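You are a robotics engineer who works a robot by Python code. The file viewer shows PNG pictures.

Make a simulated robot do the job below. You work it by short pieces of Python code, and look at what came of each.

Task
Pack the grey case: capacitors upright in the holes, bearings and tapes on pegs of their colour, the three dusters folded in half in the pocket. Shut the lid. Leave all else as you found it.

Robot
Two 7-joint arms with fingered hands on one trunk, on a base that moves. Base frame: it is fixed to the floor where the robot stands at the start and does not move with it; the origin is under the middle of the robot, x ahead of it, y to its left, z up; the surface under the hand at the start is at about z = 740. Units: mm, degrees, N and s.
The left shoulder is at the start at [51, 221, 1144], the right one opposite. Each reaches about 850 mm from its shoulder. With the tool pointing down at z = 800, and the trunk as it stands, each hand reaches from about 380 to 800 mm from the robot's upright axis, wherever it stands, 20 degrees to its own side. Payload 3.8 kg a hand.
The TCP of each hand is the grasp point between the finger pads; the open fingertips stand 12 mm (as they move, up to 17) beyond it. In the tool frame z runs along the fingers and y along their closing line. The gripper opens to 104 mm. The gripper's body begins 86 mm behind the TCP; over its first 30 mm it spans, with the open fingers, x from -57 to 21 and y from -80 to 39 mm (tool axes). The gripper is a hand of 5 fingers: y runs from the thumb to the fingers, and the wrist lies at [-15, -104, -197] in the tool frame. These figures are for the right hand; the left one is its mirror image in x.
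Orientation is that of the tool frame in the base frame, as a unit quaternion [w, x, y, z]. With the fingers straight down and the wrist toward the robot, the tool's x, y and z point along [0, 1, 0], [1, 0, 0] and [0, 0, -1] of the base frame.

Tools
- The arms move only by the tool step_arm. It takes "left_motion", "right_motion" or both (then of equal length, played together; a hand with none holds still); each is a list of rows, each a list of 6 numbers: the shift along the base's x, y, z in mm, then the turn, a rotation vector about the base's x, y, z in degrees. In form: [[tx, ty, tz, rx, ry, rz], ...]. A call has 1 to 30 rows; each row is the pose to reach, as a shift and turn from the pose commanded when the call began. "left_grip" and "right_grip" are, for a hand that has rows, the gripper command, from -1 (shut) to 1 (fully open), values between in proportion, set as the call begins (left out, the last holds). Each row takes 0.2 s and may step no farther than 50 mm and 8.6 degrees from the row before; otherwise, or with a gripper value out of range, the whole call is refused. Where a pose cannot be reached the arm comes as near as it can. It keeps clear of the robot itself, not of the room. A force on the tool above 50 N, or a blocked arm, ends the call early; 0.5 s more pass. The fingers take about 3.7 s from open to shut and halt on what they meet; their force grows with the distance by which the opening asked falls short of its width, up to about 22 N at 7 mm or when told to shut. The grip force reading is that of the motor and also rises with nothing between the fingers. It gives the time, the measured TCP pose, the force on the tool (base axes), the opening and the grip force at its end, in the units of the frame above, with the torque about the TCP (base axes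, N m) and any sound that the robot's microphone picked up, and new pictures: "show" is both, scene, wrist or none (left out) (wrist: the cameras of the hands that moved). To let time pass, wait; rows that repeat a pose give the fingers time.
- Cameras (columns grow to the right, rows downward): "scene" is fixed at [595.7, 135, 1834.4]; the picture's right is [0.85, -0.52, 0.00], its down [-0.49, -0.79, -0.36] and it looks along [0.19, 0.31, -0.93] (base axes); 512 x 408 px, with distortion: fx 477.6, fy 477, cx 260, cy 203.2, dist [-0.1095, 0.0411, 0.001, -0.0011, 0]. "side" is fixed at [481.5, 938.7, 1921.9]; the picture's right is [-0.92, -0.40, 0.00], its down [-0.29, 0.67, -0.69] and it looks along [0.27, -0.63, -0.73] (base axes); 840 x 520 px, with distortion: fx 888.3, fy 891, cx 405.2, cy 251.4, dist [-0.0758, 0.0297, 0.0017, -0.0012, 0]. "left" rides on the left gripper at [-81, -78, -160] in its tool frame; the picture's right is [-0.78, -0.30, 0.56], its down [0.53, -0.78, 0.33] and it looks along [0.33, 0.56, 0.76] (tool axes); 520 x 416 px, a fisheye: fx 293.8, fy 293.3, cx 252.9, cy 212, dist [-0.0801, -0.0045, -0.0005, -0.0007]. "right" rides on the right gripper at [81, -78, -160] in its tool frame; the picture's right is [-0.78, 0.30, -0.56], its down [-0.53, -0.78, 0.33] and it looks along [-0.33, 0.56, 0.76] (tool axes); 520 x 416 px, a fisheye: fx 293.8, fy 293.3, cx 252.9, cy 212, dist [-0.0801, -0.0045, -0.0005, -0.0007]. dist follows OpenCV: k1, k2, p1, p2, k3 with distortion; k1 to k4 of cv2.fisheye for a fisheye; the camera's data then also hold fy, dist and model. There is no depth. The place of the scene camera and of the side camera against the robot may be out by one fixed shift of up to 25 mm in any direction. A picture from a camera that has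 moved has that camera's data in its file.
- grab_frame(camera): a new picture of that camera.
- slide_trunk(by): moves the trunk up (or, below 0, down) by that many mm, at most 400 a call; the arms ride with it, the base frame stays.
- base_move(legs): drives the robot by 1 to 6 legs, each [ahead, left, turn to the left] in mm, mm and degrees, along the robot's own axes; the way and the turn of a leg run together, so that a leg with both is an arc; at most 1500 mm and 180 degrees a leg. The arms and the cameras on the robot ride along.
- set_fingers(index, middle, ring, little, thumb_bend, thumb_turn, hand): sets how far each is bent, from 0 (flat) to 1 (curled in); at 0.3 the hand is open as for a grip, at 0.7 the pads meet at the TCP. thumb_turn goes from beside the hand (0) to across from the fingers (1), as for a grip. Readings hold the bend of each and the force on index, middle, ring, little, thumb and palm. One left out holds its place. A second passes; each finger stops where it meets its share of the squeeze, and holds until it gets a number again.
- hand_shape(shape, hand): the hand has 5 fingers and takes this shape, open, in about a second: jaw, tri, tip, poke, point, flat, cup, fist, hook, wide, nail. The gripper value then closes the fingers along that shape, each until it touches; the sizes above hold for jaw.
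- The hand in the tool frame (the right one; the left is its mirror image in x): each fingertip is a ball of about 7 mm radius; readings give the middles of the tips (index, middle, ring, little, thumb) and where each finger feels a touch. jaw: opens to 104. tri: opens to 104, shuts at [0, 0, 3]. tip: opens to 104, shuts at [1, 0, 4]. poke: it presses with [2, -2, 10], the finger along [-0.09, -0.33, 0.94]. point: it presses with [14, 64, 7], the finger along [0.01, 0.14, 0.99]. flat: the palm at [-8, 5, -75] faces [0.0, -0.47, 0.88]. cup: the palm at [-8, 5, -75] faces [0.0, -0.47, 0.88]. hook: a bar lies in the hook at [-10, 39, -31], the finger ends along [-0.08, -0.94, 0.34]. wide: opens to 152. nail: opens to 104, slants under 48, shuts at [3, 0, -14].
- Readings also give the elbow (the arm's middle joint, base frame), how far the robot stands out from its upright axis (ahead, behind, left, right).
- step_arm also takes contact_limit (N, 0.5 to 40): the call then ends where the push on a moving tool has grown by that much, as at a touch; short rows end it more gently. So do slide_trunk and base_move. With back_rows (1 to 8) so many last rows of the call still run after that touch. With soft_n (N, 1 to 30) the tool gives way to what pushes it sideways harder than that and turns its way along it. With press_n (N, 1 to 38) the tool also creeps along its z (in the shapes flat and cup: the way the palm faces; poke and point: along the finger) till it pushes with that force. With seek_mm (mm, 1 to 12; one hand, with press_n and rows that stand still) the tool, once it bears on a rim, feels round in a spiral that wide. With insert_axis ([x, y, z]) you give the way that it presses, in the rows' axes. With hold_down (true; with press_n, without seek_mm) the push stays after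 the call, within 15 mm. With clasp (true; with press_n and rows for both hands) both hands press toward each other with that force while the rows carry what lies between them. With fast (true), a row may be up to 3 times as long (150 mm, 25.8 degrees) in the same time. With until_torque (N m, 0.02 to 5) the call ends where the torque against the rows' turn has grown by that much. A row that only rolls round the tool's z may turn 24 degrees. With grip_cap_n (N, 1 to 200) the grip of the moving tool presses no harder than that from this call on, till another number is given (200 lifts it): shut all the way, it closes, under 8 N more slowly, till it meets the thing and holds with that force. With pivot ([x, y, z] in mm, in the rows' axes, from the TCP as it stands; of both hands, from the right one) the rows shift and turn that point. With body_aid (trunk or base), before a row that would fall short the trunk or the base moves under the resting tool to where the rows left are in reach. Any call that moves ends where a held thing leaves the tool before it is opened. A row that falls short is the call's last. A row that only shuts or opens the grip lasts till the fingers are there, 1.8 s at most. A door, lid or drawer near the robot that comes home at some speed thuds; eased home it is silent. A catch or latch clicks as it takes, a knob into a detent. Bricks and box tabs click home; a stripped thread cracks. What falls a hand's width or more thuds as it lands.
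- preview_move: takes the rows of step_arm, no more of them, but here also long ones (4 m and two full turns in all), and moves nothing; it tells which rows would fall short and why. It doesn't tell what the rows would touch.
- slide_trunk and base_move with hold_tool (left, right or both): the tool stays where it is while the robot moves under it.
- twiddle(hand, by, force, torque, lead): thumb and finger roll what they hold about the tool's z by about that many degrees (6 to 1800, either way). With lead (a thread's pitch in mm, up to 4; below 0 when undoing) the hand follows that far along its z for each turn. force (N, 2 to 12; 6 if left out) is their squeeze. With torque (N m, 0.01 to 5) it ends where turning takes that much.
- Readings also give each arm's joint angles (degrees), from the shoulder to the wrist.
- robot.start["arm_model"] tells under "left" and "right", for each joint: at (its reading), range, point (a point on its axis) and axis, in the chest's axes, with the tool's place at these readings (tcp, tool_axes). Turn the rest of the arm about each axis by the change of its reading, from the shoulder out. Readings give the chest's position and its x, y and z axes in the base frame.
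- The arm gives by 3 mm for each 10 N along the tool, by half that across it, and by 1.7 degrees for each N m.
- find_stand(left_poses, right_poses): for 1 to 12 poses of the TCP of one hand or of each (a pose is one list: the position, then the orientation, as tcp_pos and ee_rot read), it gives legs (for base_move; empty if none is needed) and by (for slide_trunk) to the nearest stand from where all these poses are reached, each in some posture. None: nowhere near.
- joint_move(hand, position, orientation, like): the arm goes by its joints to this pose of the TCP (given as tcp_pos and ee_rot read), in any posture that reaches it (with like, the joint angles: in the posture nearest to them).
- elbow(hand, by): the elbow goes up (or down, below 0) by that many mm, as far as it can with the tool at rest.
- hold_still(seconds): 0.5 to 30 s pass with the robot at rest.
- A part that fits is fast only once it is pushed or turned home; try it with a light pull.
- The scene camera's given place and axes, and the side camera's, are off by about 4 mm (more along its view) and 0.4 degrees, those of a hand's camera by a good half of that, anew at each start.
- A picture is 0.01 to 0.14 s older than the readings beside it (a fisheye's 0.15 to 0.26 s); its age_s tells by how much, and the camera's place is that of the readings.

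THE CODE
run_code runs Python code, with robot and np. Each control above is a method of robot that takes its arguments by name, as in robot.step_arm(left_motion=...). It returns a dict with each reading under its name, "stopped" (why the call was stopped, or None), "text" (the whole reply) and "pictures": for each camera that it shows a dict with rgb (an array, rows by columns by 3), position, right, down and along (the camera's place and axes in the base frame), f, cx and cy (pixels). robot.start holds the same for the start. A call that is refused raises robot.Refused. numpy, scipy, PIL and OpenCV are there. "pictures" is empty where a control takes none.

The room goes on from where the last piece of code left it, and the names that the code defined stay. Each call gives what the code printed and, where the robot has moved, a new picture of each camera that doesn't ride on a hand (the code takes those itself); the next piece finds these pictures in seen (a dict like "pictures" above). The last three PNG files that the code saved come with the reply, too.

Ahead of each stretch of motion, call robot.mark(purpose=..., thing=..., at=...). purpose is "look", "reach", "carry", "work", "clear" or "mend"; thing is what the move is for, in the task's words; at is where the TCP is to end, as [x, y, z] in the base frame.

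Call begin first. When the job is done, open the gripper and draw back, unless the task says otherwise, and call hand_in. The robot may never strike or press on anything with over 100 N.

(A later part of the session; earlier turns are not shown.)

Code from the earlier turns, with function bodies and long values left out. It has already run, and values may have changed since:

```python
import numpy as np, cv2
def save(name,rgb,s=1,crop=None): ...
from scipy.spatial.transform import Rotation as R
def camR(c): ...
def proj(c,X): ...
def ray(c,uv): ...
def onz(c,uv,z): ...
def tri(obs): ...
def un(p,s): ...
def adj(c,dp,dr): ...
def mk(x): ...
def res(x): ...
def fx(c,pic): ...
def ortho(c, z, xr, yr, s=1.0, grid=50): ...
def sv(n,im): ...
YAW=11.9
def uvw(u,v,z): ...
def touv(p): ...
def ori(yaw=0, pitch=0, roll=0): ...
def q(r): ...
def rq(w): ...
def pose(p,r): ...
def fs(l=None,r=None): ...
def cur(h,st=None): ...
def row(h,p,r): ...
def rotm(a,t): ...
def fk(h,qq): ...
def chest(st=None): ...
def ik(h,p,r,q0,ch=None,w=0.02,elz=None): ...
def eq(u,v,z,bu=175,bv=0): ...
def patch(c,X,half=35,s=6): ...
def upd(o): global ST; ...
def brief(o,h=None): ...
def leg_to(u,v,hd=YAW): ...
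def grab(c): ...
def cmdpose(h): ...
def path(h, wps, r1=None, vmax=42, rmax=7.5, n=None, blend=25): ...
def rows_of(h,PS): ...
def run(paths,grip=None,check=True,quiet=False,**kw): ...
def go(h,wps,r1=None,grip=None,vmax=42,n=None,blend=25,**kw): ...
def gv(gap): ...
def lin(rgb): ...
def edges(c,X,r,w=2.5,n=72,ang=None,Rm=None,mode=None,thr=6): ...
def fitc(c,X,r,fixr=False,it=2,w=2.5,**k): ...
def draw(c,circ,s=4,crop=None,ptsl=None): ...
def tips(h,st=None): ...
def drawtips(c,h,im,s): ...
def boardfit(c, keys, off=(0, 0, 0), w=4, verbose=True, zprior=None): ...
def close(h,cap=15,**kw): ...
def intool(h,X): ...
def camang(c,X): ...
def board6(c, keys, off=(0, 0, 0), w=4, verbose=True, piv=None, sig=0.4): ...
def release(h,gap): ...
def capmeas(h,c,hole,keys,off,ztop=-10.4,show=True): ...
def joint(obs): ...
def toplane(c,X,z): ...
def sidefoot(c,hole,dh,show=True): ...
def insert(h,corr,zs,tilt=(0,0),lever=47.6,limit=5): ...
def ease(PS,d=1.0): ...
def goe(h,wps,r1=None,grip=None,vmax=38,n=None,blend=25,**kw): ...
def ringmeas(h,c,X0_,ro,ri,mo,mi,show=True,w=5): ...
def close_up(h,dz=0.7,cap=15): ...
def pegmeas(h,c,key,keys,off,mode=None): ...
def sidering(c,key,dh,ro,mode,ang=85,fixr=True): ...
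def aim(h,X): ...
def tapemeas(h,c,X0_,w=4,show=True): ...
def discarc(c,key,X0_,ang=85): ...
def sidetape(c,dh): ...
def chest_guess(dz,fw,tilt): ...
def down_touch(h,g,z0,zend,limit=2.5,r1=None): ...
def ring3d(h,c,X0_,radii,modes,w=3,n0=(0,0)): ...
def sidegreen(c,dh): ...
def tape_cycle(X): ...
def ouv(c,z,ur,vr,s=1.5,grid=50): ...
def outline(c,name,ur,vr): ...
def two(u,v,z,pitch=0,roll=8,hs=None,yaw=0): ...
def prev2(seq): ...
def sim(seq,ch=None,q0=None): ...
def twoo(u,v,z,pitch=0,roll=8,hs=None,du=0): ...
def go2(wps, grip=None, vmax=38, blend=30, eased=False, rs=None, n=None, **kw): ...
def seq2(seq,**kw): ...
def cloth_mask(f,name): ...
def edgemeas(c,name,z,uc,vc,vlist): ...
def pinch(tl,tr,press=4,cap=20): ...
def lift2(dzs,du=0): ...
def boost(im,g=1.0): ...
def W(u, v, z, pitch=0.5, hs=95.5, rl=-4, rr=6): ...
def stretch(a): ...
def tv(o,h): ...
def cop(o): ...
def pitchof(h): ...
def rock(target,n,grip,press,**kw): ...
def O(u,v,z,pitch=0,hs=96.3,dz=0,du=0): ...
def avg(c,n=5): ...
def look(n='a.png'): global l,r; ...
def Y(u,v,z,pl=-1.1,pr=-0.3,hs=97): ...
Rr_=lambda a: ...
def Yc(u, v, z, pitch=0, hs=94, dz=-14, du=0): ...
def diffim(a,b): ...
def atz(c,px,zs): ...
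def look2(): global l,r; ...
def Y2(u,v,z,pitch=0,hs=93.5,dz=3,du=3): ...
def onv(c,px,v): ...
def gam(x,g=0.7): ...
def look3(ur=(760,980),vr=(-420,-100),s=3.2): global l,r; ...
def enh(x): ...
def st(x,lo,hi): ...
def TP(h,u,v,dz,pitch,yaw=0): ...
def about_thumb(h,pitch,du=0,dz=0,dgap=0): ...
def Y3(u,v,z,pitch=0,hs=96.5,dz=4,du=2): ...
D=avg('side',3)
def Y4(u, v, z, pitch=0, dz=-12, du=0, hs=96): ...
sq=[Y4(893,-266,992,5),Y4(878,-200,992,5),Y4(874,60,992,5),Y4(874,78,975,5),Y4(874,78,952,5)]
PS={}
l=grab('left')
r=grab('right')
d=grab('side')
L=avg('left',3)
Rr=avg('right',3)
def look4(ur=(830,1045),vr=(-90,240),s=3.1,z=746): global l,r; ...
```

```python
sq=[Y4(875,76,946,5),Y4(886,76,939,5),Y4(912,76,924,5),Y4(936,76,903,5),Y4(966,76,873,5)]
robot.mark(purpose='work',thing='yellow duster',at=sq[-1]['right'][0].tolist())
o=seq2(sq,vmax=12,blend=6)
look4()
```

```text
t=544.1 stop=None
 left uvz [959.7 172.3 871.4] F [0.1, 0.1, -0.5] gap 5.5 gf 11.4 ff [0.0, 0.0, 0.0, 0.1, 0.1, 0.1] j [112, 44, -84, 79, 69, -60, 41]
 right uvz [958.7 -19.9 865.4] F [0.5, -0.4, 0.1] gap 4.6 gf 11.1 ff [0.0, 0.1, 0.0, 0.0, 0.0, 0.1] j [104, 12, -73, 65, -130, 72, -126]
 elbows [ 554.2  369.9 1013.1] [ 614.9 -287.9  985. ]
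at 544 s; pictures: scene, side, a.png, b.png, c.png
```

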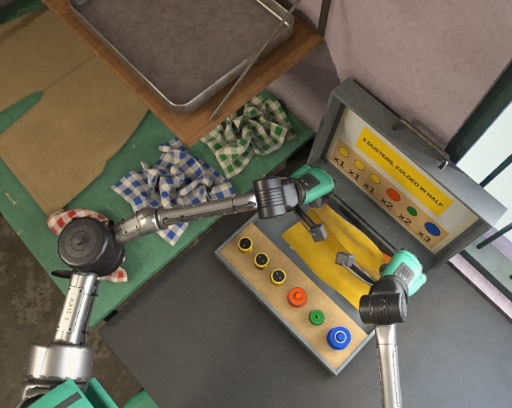

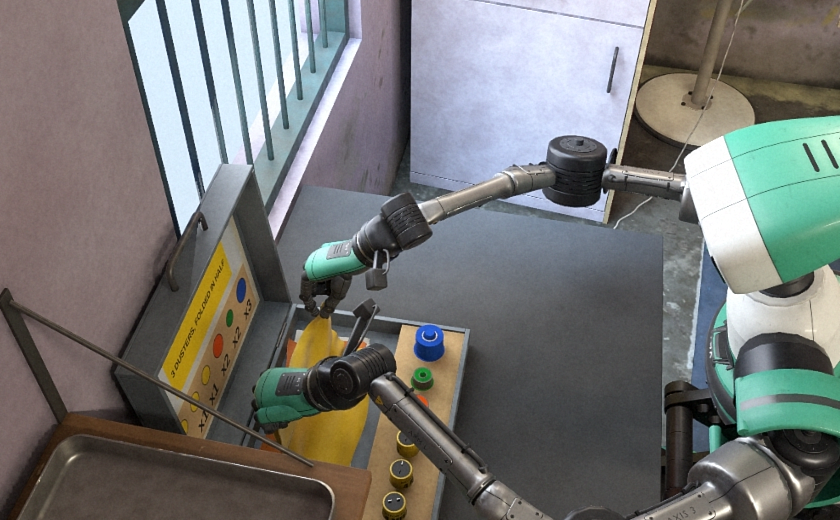

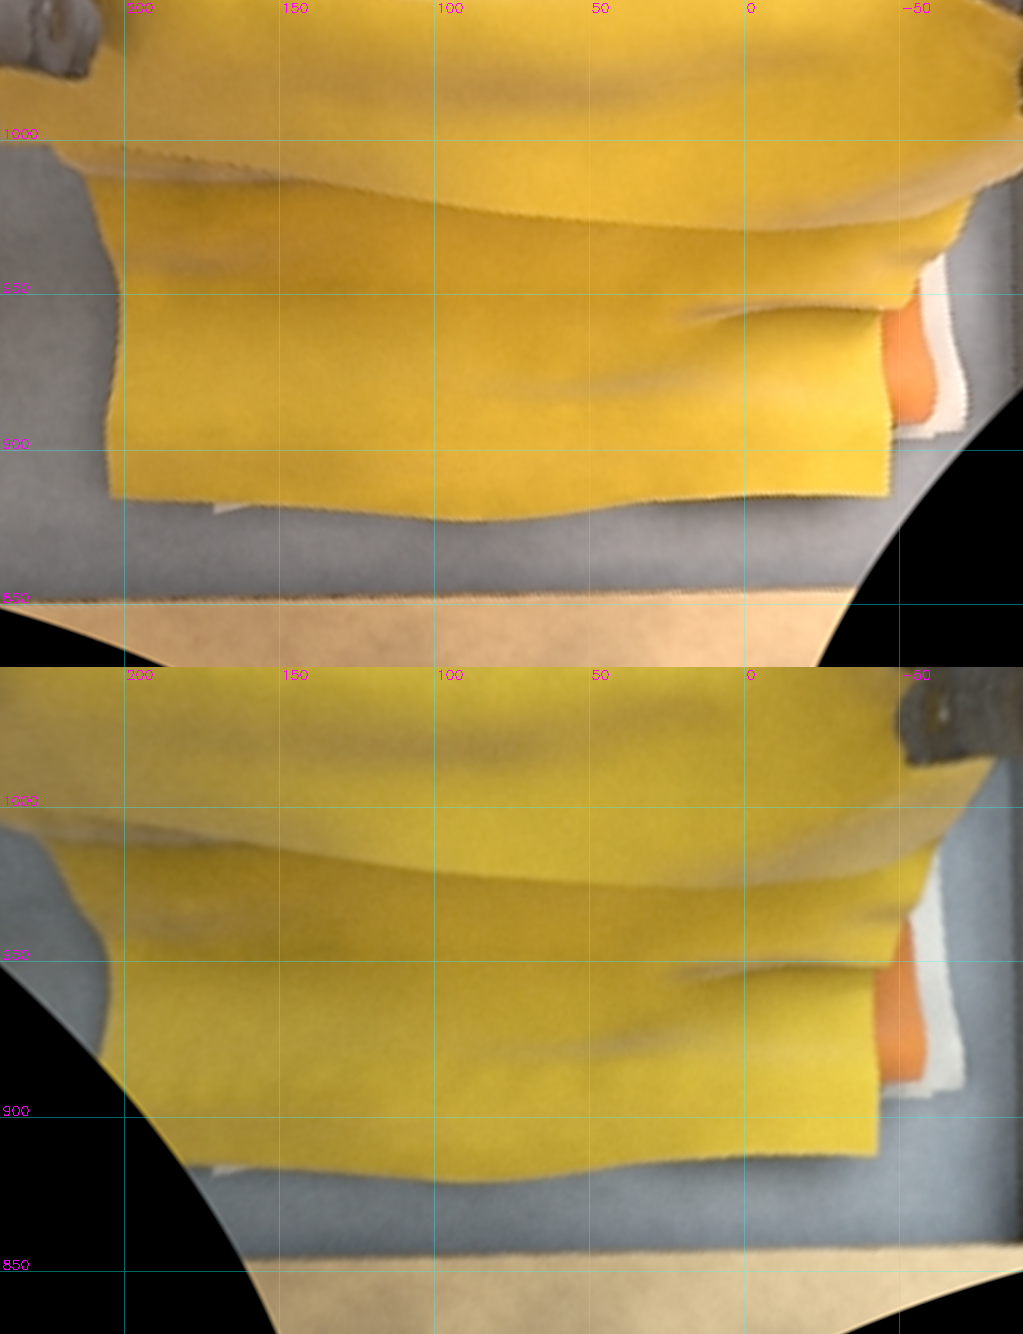

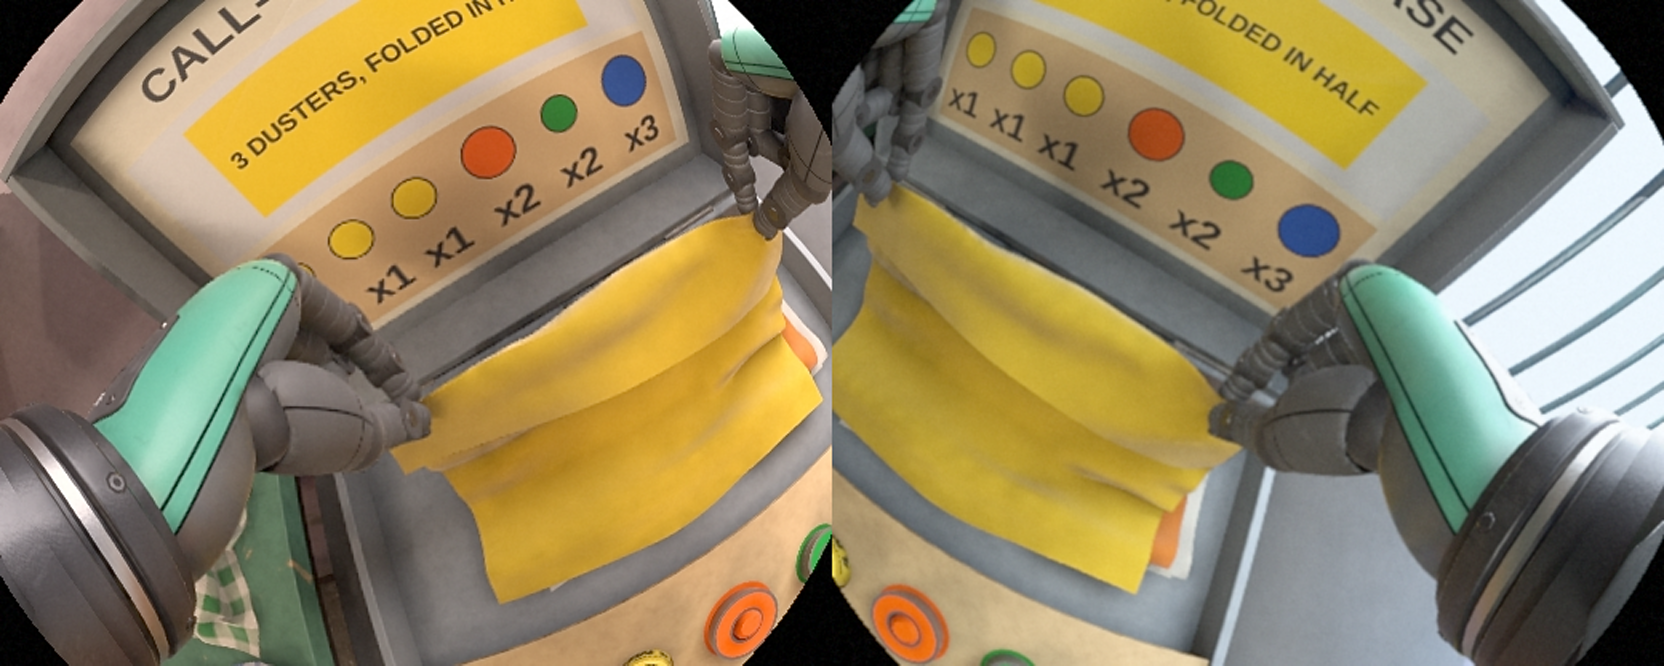

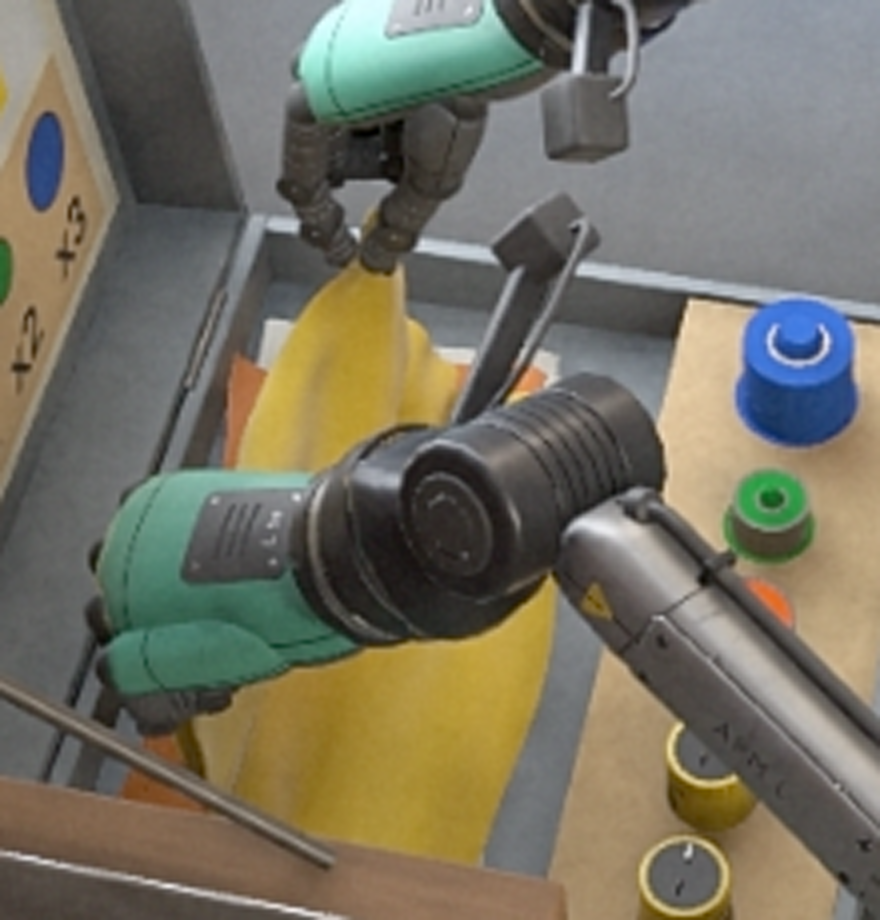

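```python
def Y5(uL,zL,uR,zR,pitch=0,v=76,hs=96):
    return Y4(uL,v,zL,pitch,dz=zR-zL,du=uR-uL,hs=hs)
def rows2(sq,step=10):
    # straight pieces between synchronous waypoints of both hands
    PS={'left':[],'right':[]};prev={h:cmdpose(h) for h in PS}
    for s_ in sq:
        n=max(1,int(np.ceil(max(np.linalg.norm(s_[h][0]-prev[h][0]) for h in PS)/step)))
        for h in PS:
            rv=(s_[h][1]*prev[h][1].inv()).as_rotvec()
            for k in range(1,n+1): PS[h].append((prev[h][0]+(s_[h][0]-prev[h][0])*k/n,R.from_rotvec(rv*k/n)*prev[h][1]))
        prev=s_
    return PS
sq=[Y5(992,860,994,850,6),Y5(1006,842,1008,831,7),Y5(1004,834,1006,824,7)]
robot.mark(purpose='work',thing='yellow duster',at=sq[-1]['right'][0].tolist())
o=run(rows2(sq,11))
look4((850,1065))
```

```text
t=546.1 stop=None
 left uvz [997.5 172.4 832.6] F [0.4, 0.3, -0.5] gap 5.5 gf 10.9 ff [0.1, 0.0, 0.0, 0.0, 0.0, 0.0] j [107, 38, -84, 68, 67, -54, 38]
 right uvz [999.1 -20.1 827.7] F [0.5, -0.6, 0.4] gap 4.6 gf 11.0 ff [0.0, 0.0, 0.0, 0.0, 0.0, 0.1] j [103, 6, -75, 52, -132, 62, -130]
at 546 s; pictures: scene, side, a.png, b.png, c.png
```

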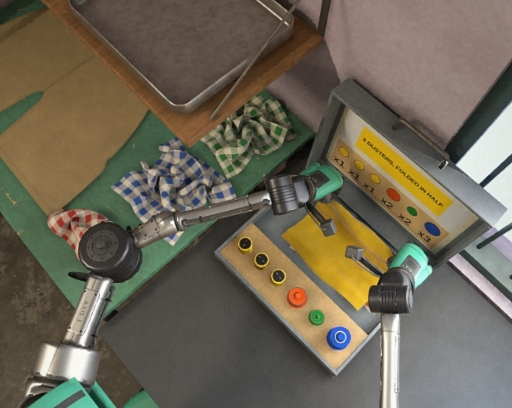

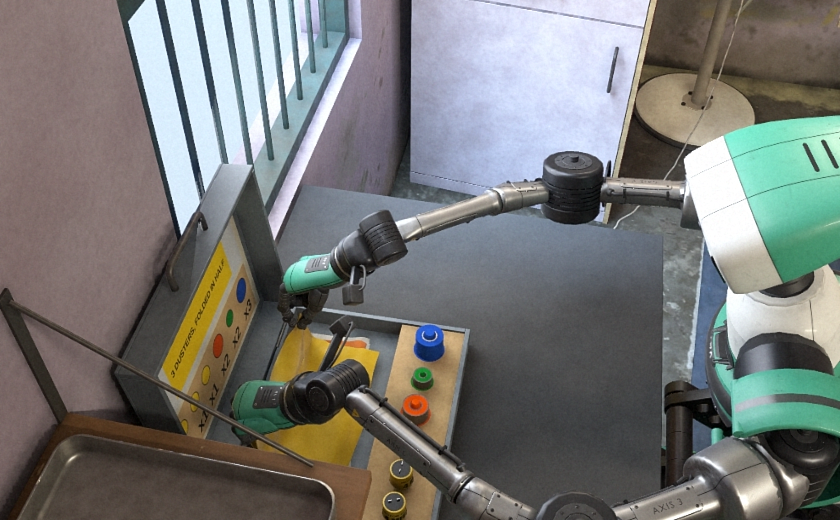

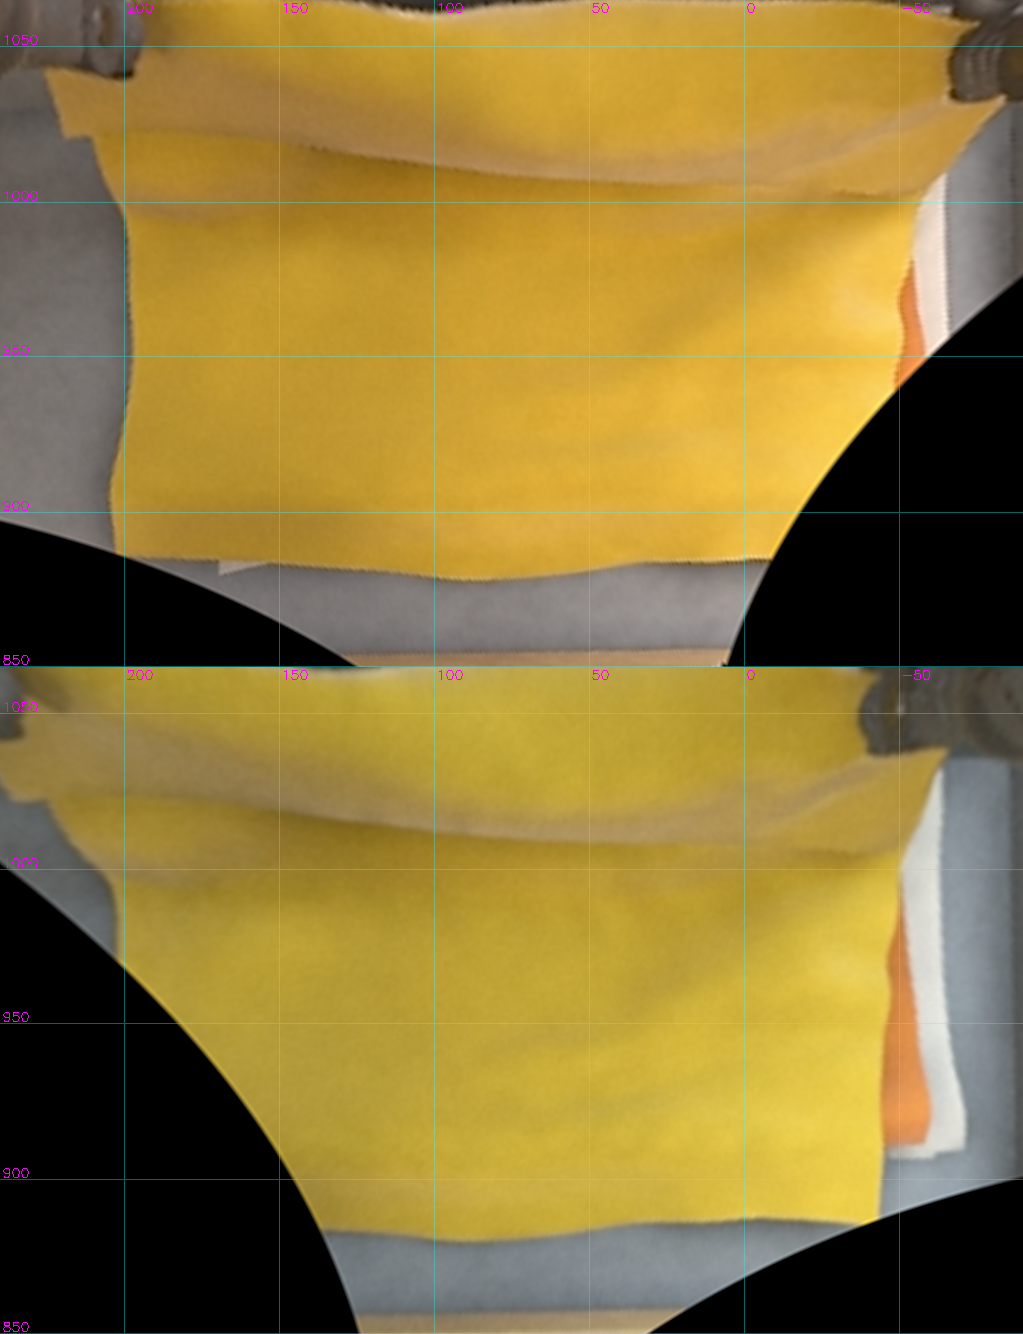

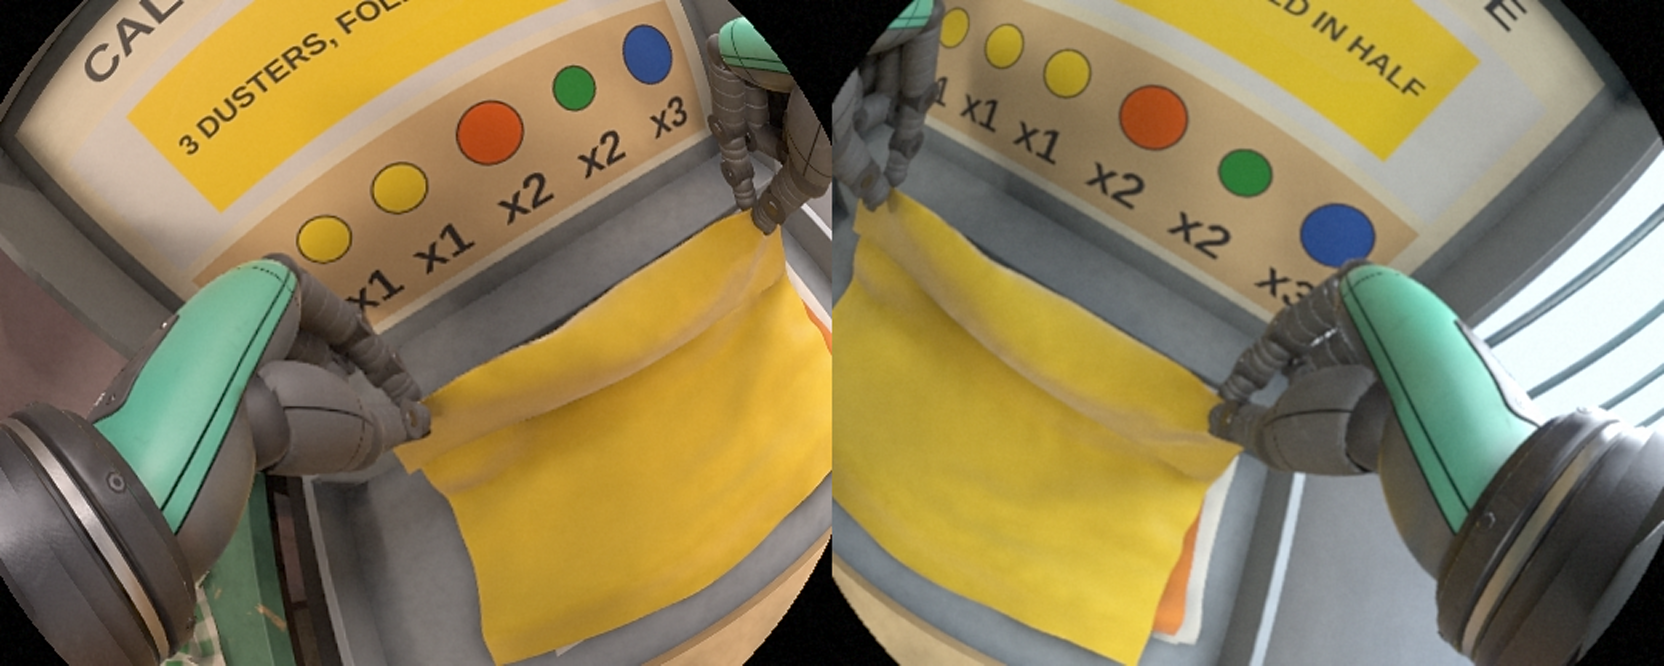

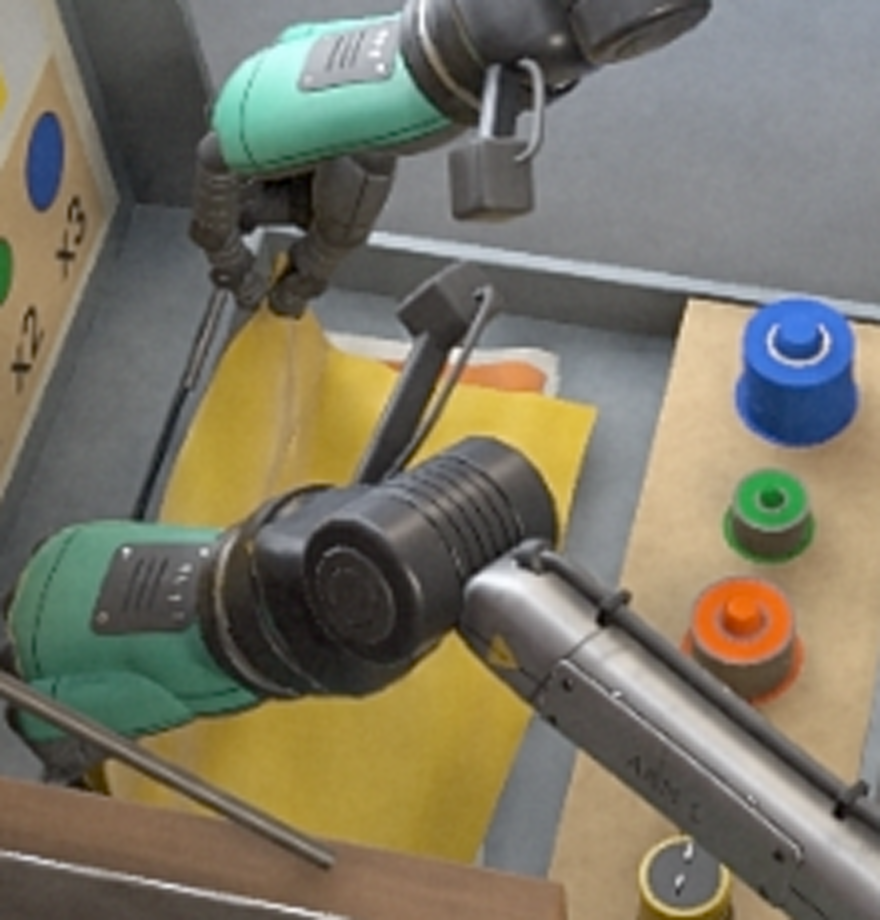

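```python
sq=[Y5(975,828,977,826,0),Y5(944,812,948,824,-6)]
prev2(sq)
robot.mark(purpose='work',thing='yellow duster',at=sq[-1]['right'][0].tolist())
o=run(rows2(sq,9))
look4((850,1065))
```

```text
['every row is in reach']
t=548.5 stop=None
 left uvz [937.9 172.8 812. ] F [0.7, -0.5, -0.9] gap 5.5 gf 10.8 ff [0.0, 0.0, 0.0, 0.0, 0.1, 0.0] j [108, 42, -85, 74, 75, -65, 38]
 right uvz [941.4 -19.5 830.1] F [0.6, -0.3, 0.4] gap 4.6 gf 10.4 ff [0.0, 0.1, 0.0, 0.0, 0.0, 0.1] j [103, 8, -72, 57, -123, 76, -131]
at 549 s; pictures: scene, side, a.png, b.png, c.png
```

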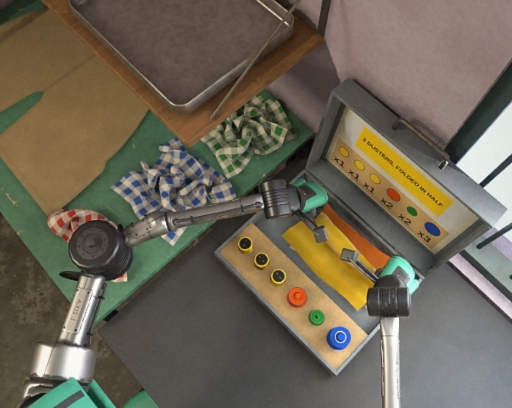

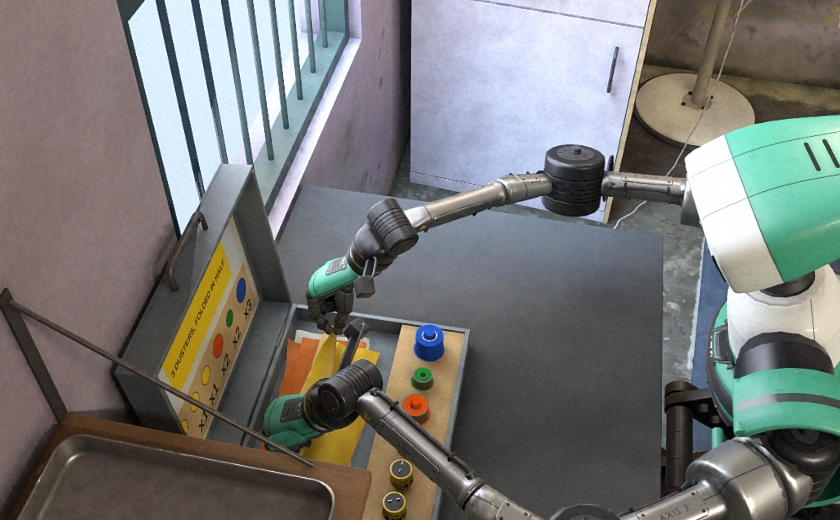

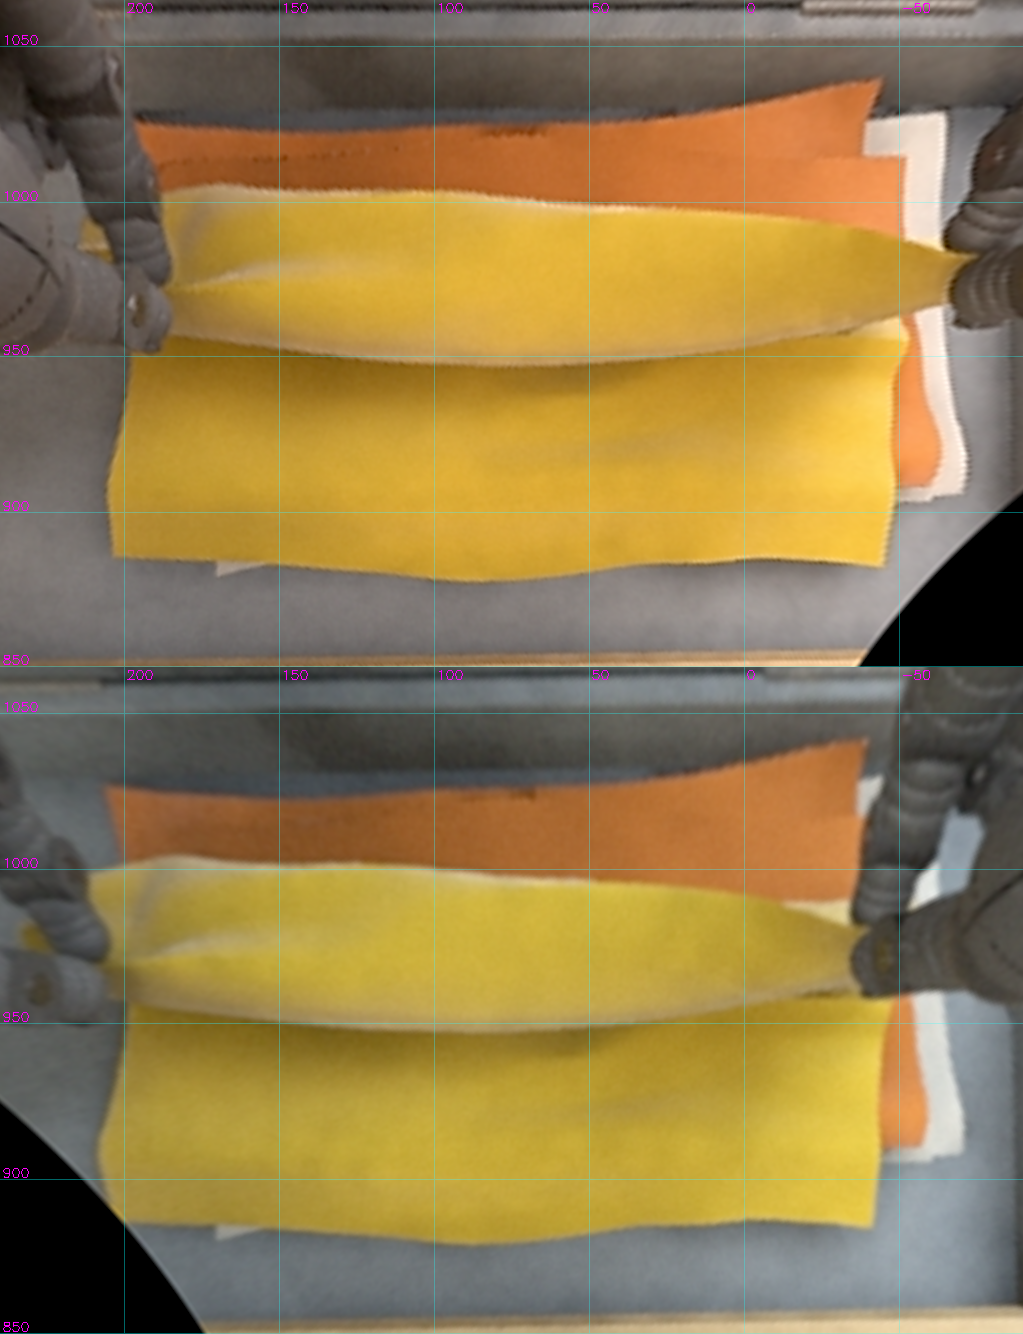

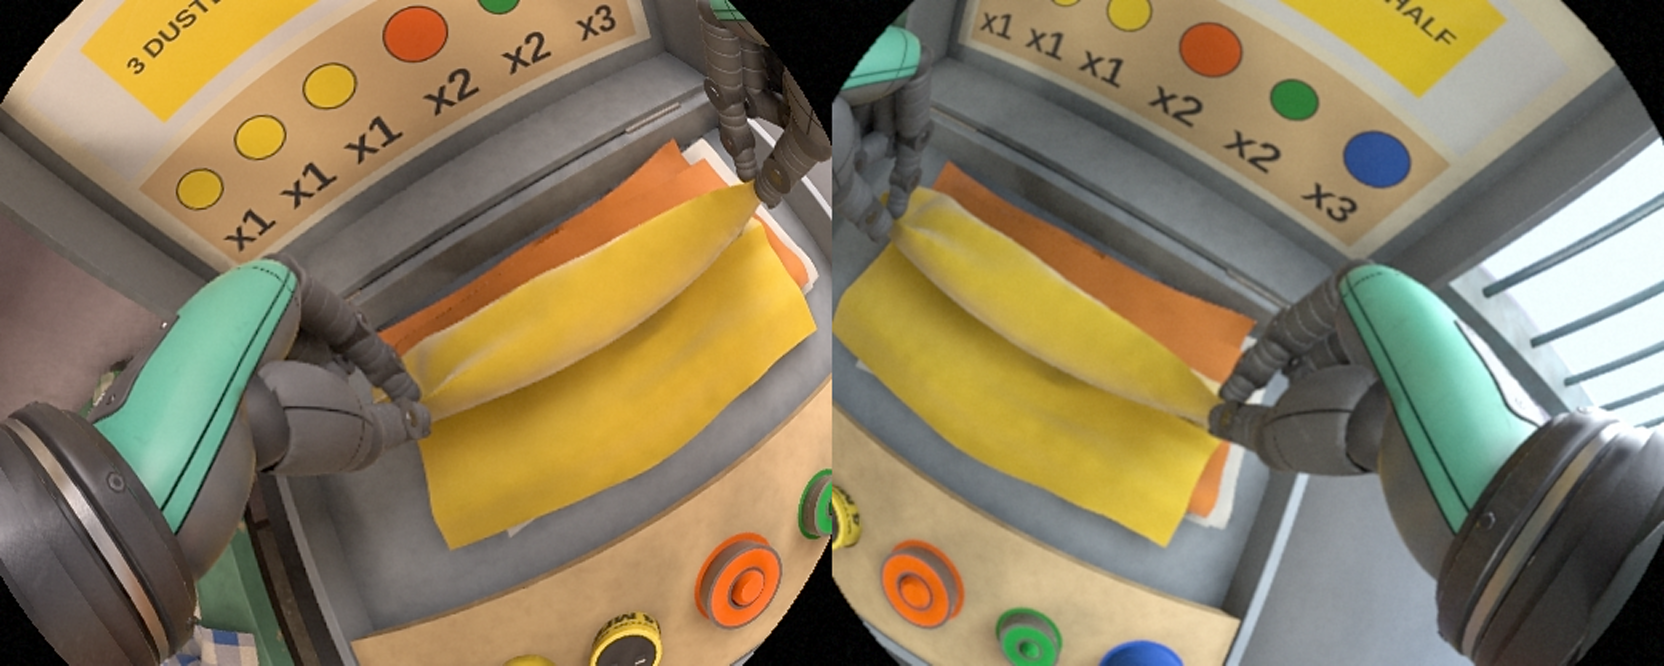

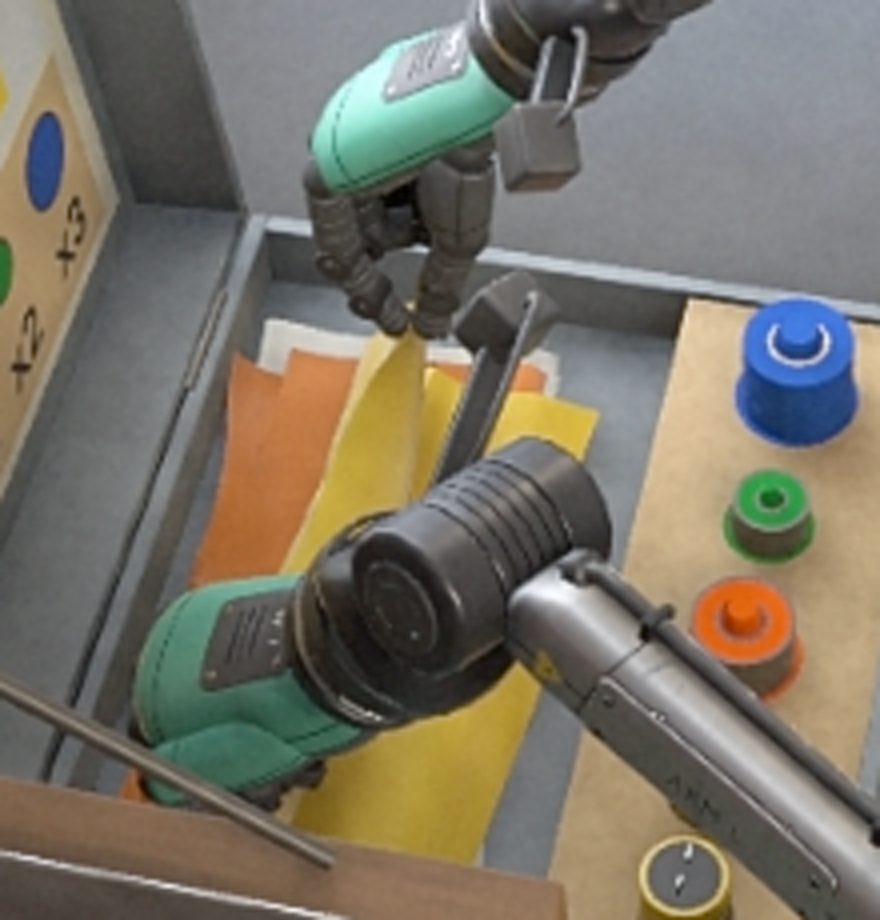

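```python
import time
def terr(u): return 752+5*np.exp(-((u-908)/16)**2)-9/(1+np.exp((u-892)/3))
class Rod:
    def __init__(s,flap,long_,c,mu,ds=5.,th=2.):
        s.nf=int(round(flap/ds));s.N=s.nf+int(round(long_/ds))+1;s.ds=ds;s.c=c;s.mu=mu;s.th=th
        s.v=np.zeros((s.N,2));i=np.arange(s.N);s.mask=np.abs(i[:,None]-(i[None,:-1]+0.5))>2.0
    def init(s,p):
        # long side hangs from p and lies toward the robot; flap hangs beside it
        x=np.zeros((s.N,2));x[s.nf]=p
        for k in range(1,s.nf+1): x[s.nf-k]=[p[0]-1.2-0.5*k,p[1]-k*s.ds]
        q=np.array(p,float);q[0]+=1.2;ang=0
        for k in range(s.nf+1,s.N):
            h=q[1]-terr(q[0])-1.2;ang=np.arccos(np.clip(h/18,0,1)) if h<18 else 0
            q=q+s.ds*np.array([-np.sin(ang),-np.cos(ang)]);q[1]=max(q[1],terr(q[0])+1.0);x[k]=q
        s.x=x
    def step(s,p,pitch,dt=5e-4):
        x=s.x;g=9810;ds=s.ds;nf=s.nf
        e=np.diff(x,axis=0);L=np.linalg.norm(e,axis=1);t=e/L[:,None];n=np.stack([-t[:,1],t[:,0]],1)
        a=np.arctan2(t[:-1,0]*t[1:,1]-t[:-1,1]*t[1:,0],(t[:-1]*t[1:]).sum(1));M=g*s.c**3/ds**2*a;M[nf-1]*=0.03
        T=np.zeros(s.N-1);T[:-1]+=M;T[1:]-=M;f=T[:,None]*n/L[:,None];F=np.zeros_like(x);F[1:]+=f;F[:-1]-=f;F[:,1]-=g
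        s.v=(s.v+dt*F)*(1-dt*25);y=x+dt*s.v
        w=np.ones(s.N);w[nf]=0;y[nf]=p
        for it in range(3):
            for o in(0,1):
                i=np.arange(o,s.N-1,2);d=y[i+1]-y[i];l_=np.linalg.norm(d,axis=1);c_=((l_-ds)/l_/(w[i]+w[i+1]))[:,None]*d
                y[i]+=c_*w[i,None];y[i+1]-=c_*w[i+1,None]
        # self contact
        A=y[:-1];E=np.diff(y,axis=0);r_=y[:,None]-A[None];tt=np.clip((r_*E).sum(2)/(E*E).sum(1),0,1);D=r_-tt[...,None]*E;dd=np.linalg.norm(D,axis=2)
        dd=np.where(s.mask,dd,9);j=dd.argmin(1);I=np.where(dd[np.arange(s.N),j]<s.th)[0]
        if len(I):
            J=j[I];b=tt[I,J][:,None];nn=D[I,J]/np.maximum(dd[I,J],1e-6)[:,None];pen=(s.th-dd[I,J])[:,None]
            mv=y-x;rel=mv[I]-(1-b)*mv[J]-b*mv[J+1];rt=rel-(rel*nn).sum(1)[:,None]*nn;lt=np.linalg.norm(rt,axis=1)[:,None]+1e-12
            cor=(pen*nn-rt*np.minimum(1,s.mu*pen/lt))*0.45
            np.add.at(y,I,cor*w[I,None]);np.add.at(y,J,-cor*(1-b)*w[J,None]);np.add.at(y,J+1,-cor*b*w[J+1,None])
        ph=np.radians(pitch)
        for sg in(-1,1):
            cc=p+sg*8.6*np.array([np.cos(ph),np.sin(ph)]);D=y-cc;d_=np.linalg.norm(D,axis=1);k=(d_<7.6)&(w>0);y[k]=cc+D[k]/d_[k,None]*7.6
        zt=terr(y[:,0])+1;k=y[:,1]<zt
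        if k.any():
            sl=(terr(y[k,0]+.5)-terr(y[k,0]-.5));nn=np.stack([-sl,np.ones_like(sl)],1)/np.sqrt(1+sl**2)[:,None];pen=((zt[k]-y[k,1])*nn[:,1])[:,None]
            rel=y[k]-x[k];rt=rel-(rel*nn).sum(1)[:,None]*nn;lt=np.linalg.norm(rt,axis=1)[:,None]+1e-12
            y[k]+=pen*nn-rt*np.minimum(1,s.mu*pen/lt)
        y[:,0]=np.where(y[:,1]<778,np.minimum(y[:,0],1030),y[:,0])
        s.v=(y-x)/dt;s.x=y
    def go(s,p1,pitch=0,speed=110):
        p0=s.x[s.nf].copy();p1=np.array(p1,float);n=int(np.linalg.norm(p1-p0)/speed/5e-4)+1
        for k in range(n+150): s.step(p0+(p1-p0)*min(1,(k+1)/n),pitch)
        return s.x.copy()
def draw(shapes,nf):
    im=np.full((330,520,3),255,np.uint8);P=lambda x:np.stack([(x[:,0]-865)*3,(845-x[:,1])*3],1).astype(np.int32)
    u=np.arange(865,1035.);cv2.polylines(im,[P(np.stack([u,terr(u)],1))],False,(150,150,150),1)
    for k,x in enumerate(shapes):
        col=[(200,200,0),(0,180,0),(0,180,220),(0,0,255),(200,0,200),(255,0,0),(0,0,0)][k+7-len(shapes)]
        cv2.polylines(im,[P(x)],False,col,2 if k==len(shapes)-1 else 1);cv2.circle(im,tuple(int(v) for v in P(x)[nf]),3,col,-1)
    return im
import copy
t0=time.time();rowsI=[]
for c_,mu in((17,0.6),(17,1.0),(23,0.8)):
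    ims=[]
    for fl,lg,z1,z2,u2,ue in((45,195,834,812,944,928),(60,180,824,824,948,940)):
        rd=Rod(fl,lg,c_,mu);rd.init([1004,z1]);a0=rd.go([1004,z1+.1]);a1=rd.go([u2,z2])
        sh=[a0,a1,rd.go([980,z2]),rd.go([1002,790]),rd.go([1002,768]),rd.go([965,768]),rd.go([ue,770])]
        ims.append(draw(sh,rd.nf))
    rowsI.append(np.hstack(ims))
sv('a.png',np.vstack(rowsI));print(time.time()-t0)
```

```text
25.5692937374115
at 549 s; pictures: a.png
```

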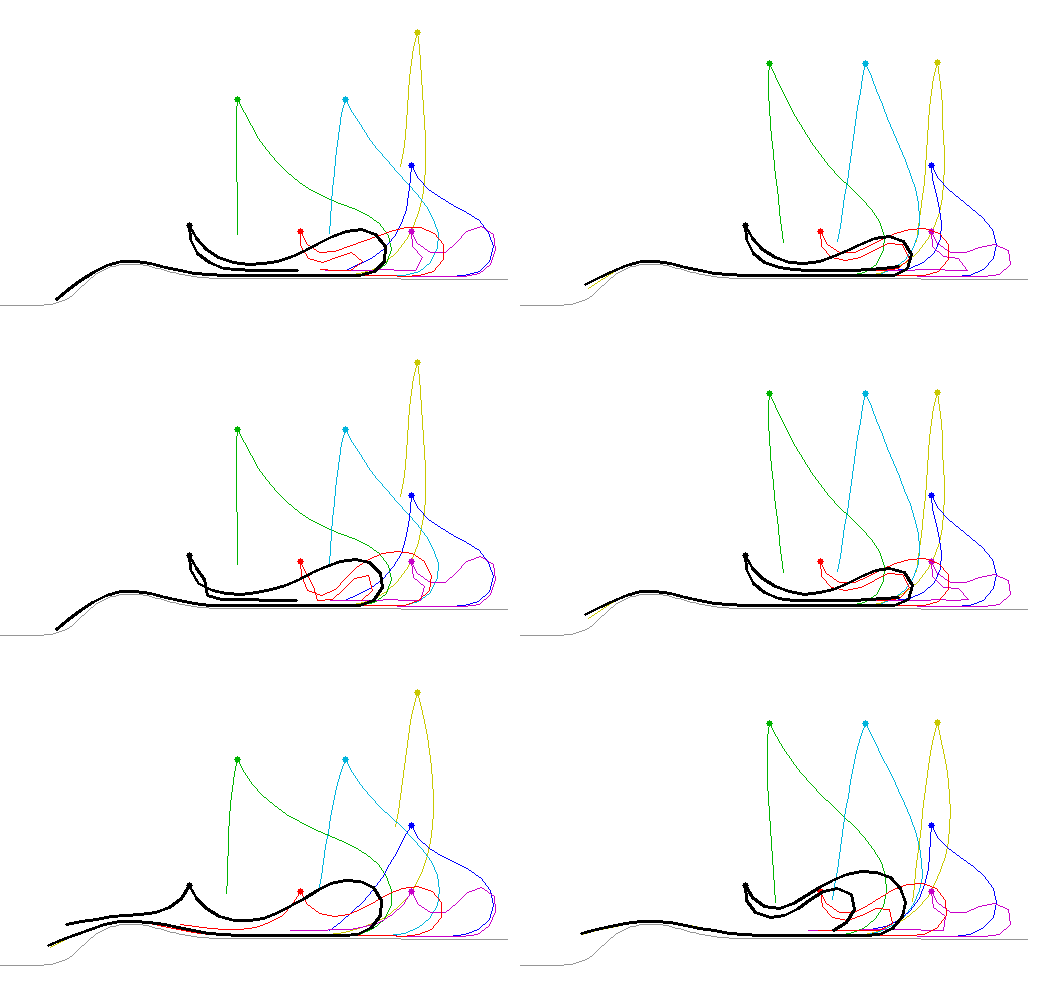

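```python
t0=time.time();rowsI=[]
for c_,mu in((14,0.8),(17,0.6),(17,1.0),(23,0.8)):
    ims=[]
    for fl,lg,z1,z2,u2 in((45,195,834,812,944),(60,180,824,824,948)):
        rd=Rod(fl,lg,c_,mu);rd.init([1004,z1]);a0=rd.go([1004,z1+.1]);a1=rd.go([u2,z2])
        zb=749+fl
        sh=[rd.go([878,zb+14]),rd.go([886,zb+1]),rd.go([886+0.35*fl,zb-0.12*fl]),rd.go([886+0.62*fl,zb-0.33*fl]),rd.go([886+0.85*fl,zb-0.55*fl]),rd.go([886+0.95*fl,768])]
        ims.append(draw(sh,rd.nf))
    rowsI.append(np.hstack(ims))
sv('a.png',np.vstack(rowsI));print(time.time()-t0)
```

```text
31.240267515182495
at 549 s; pictures: a.png
```

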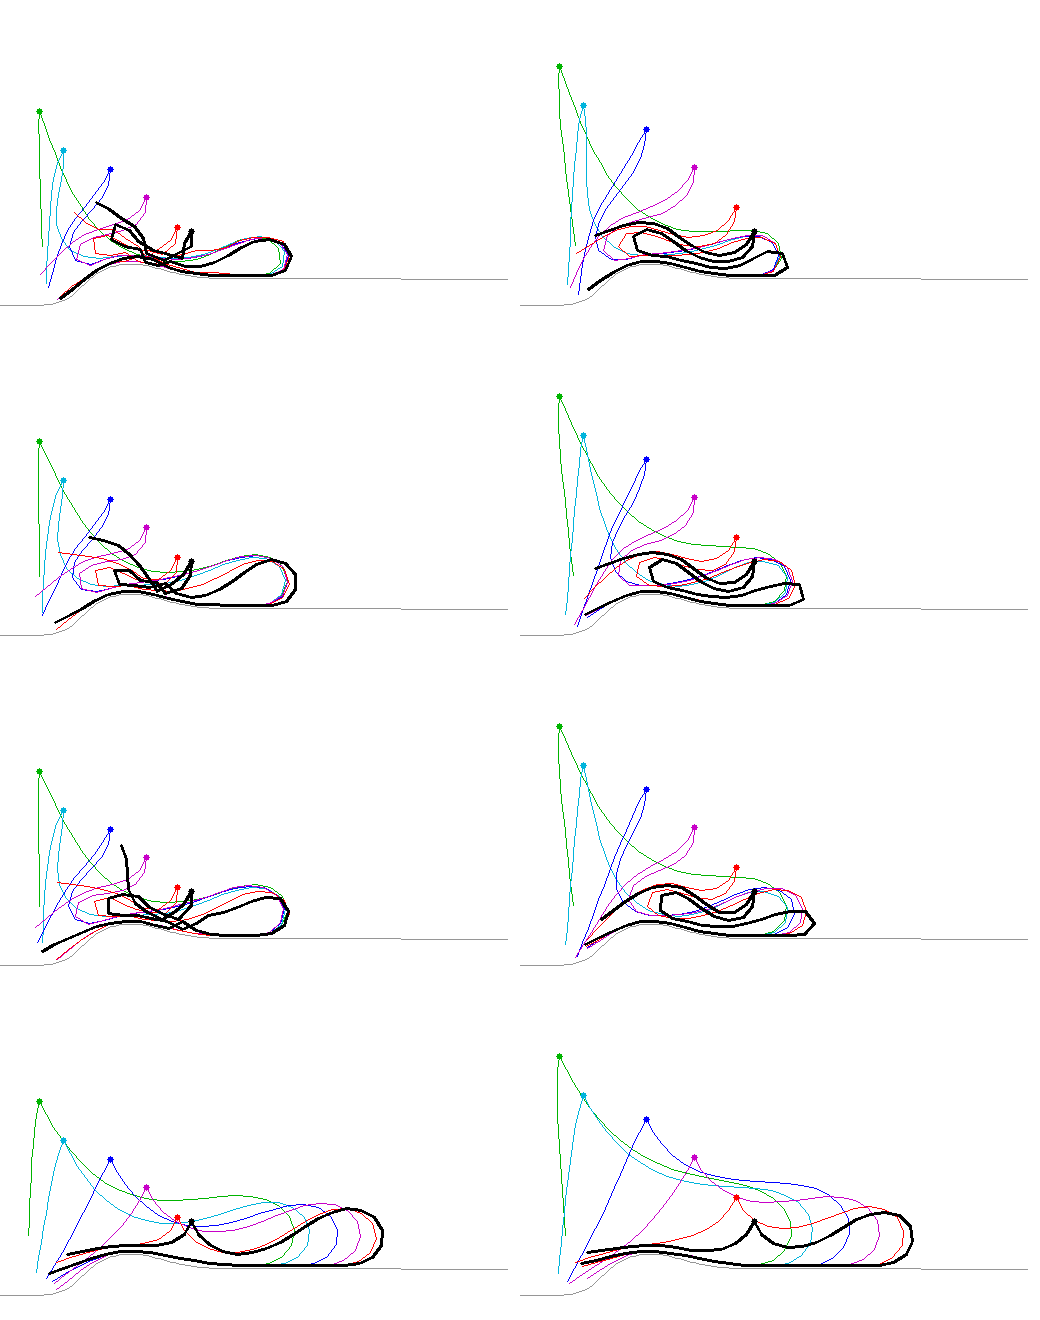

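```python
t0=time.time();rowsI=[]
for c_,mu in((14,0.8),(17,0.6),(17,1.0),(23,0.8)):
    ims=[]
    for fl,lg,z1,z2,u2,us,ue in((45,195,834,812,944,940,928),(60,180,824,824,948,940,940)):
        rd=Rod(fl,lg,c_,mu);rd.init([1004,z1]);a0=rd.go([1004,z1+.1]);a1=rd.go([u2,z2])
        zb=755+fl
        rd.go([us,zb+3])
        sh=[rd.go([us+0.45*fl,zb-0.14*fl]),rd.go([us+0.8*fl,zb-0.4*fl]),rd.go([us+1.0*fl,zb-0.62*fl]),rd.go([us+1.02*fl,765]),rd.go([(us+fl+ue)/2,765]),rd.go([ue,767])]
        ims.append(draw(sh,rd.nf))
    rowsI.append(np.hstack(ims))
sv('a.png',np.vstack(rowsI));print(time.time()-t0)
```

```text
37.89050793647766
at 549 s; pictures: a.png
```

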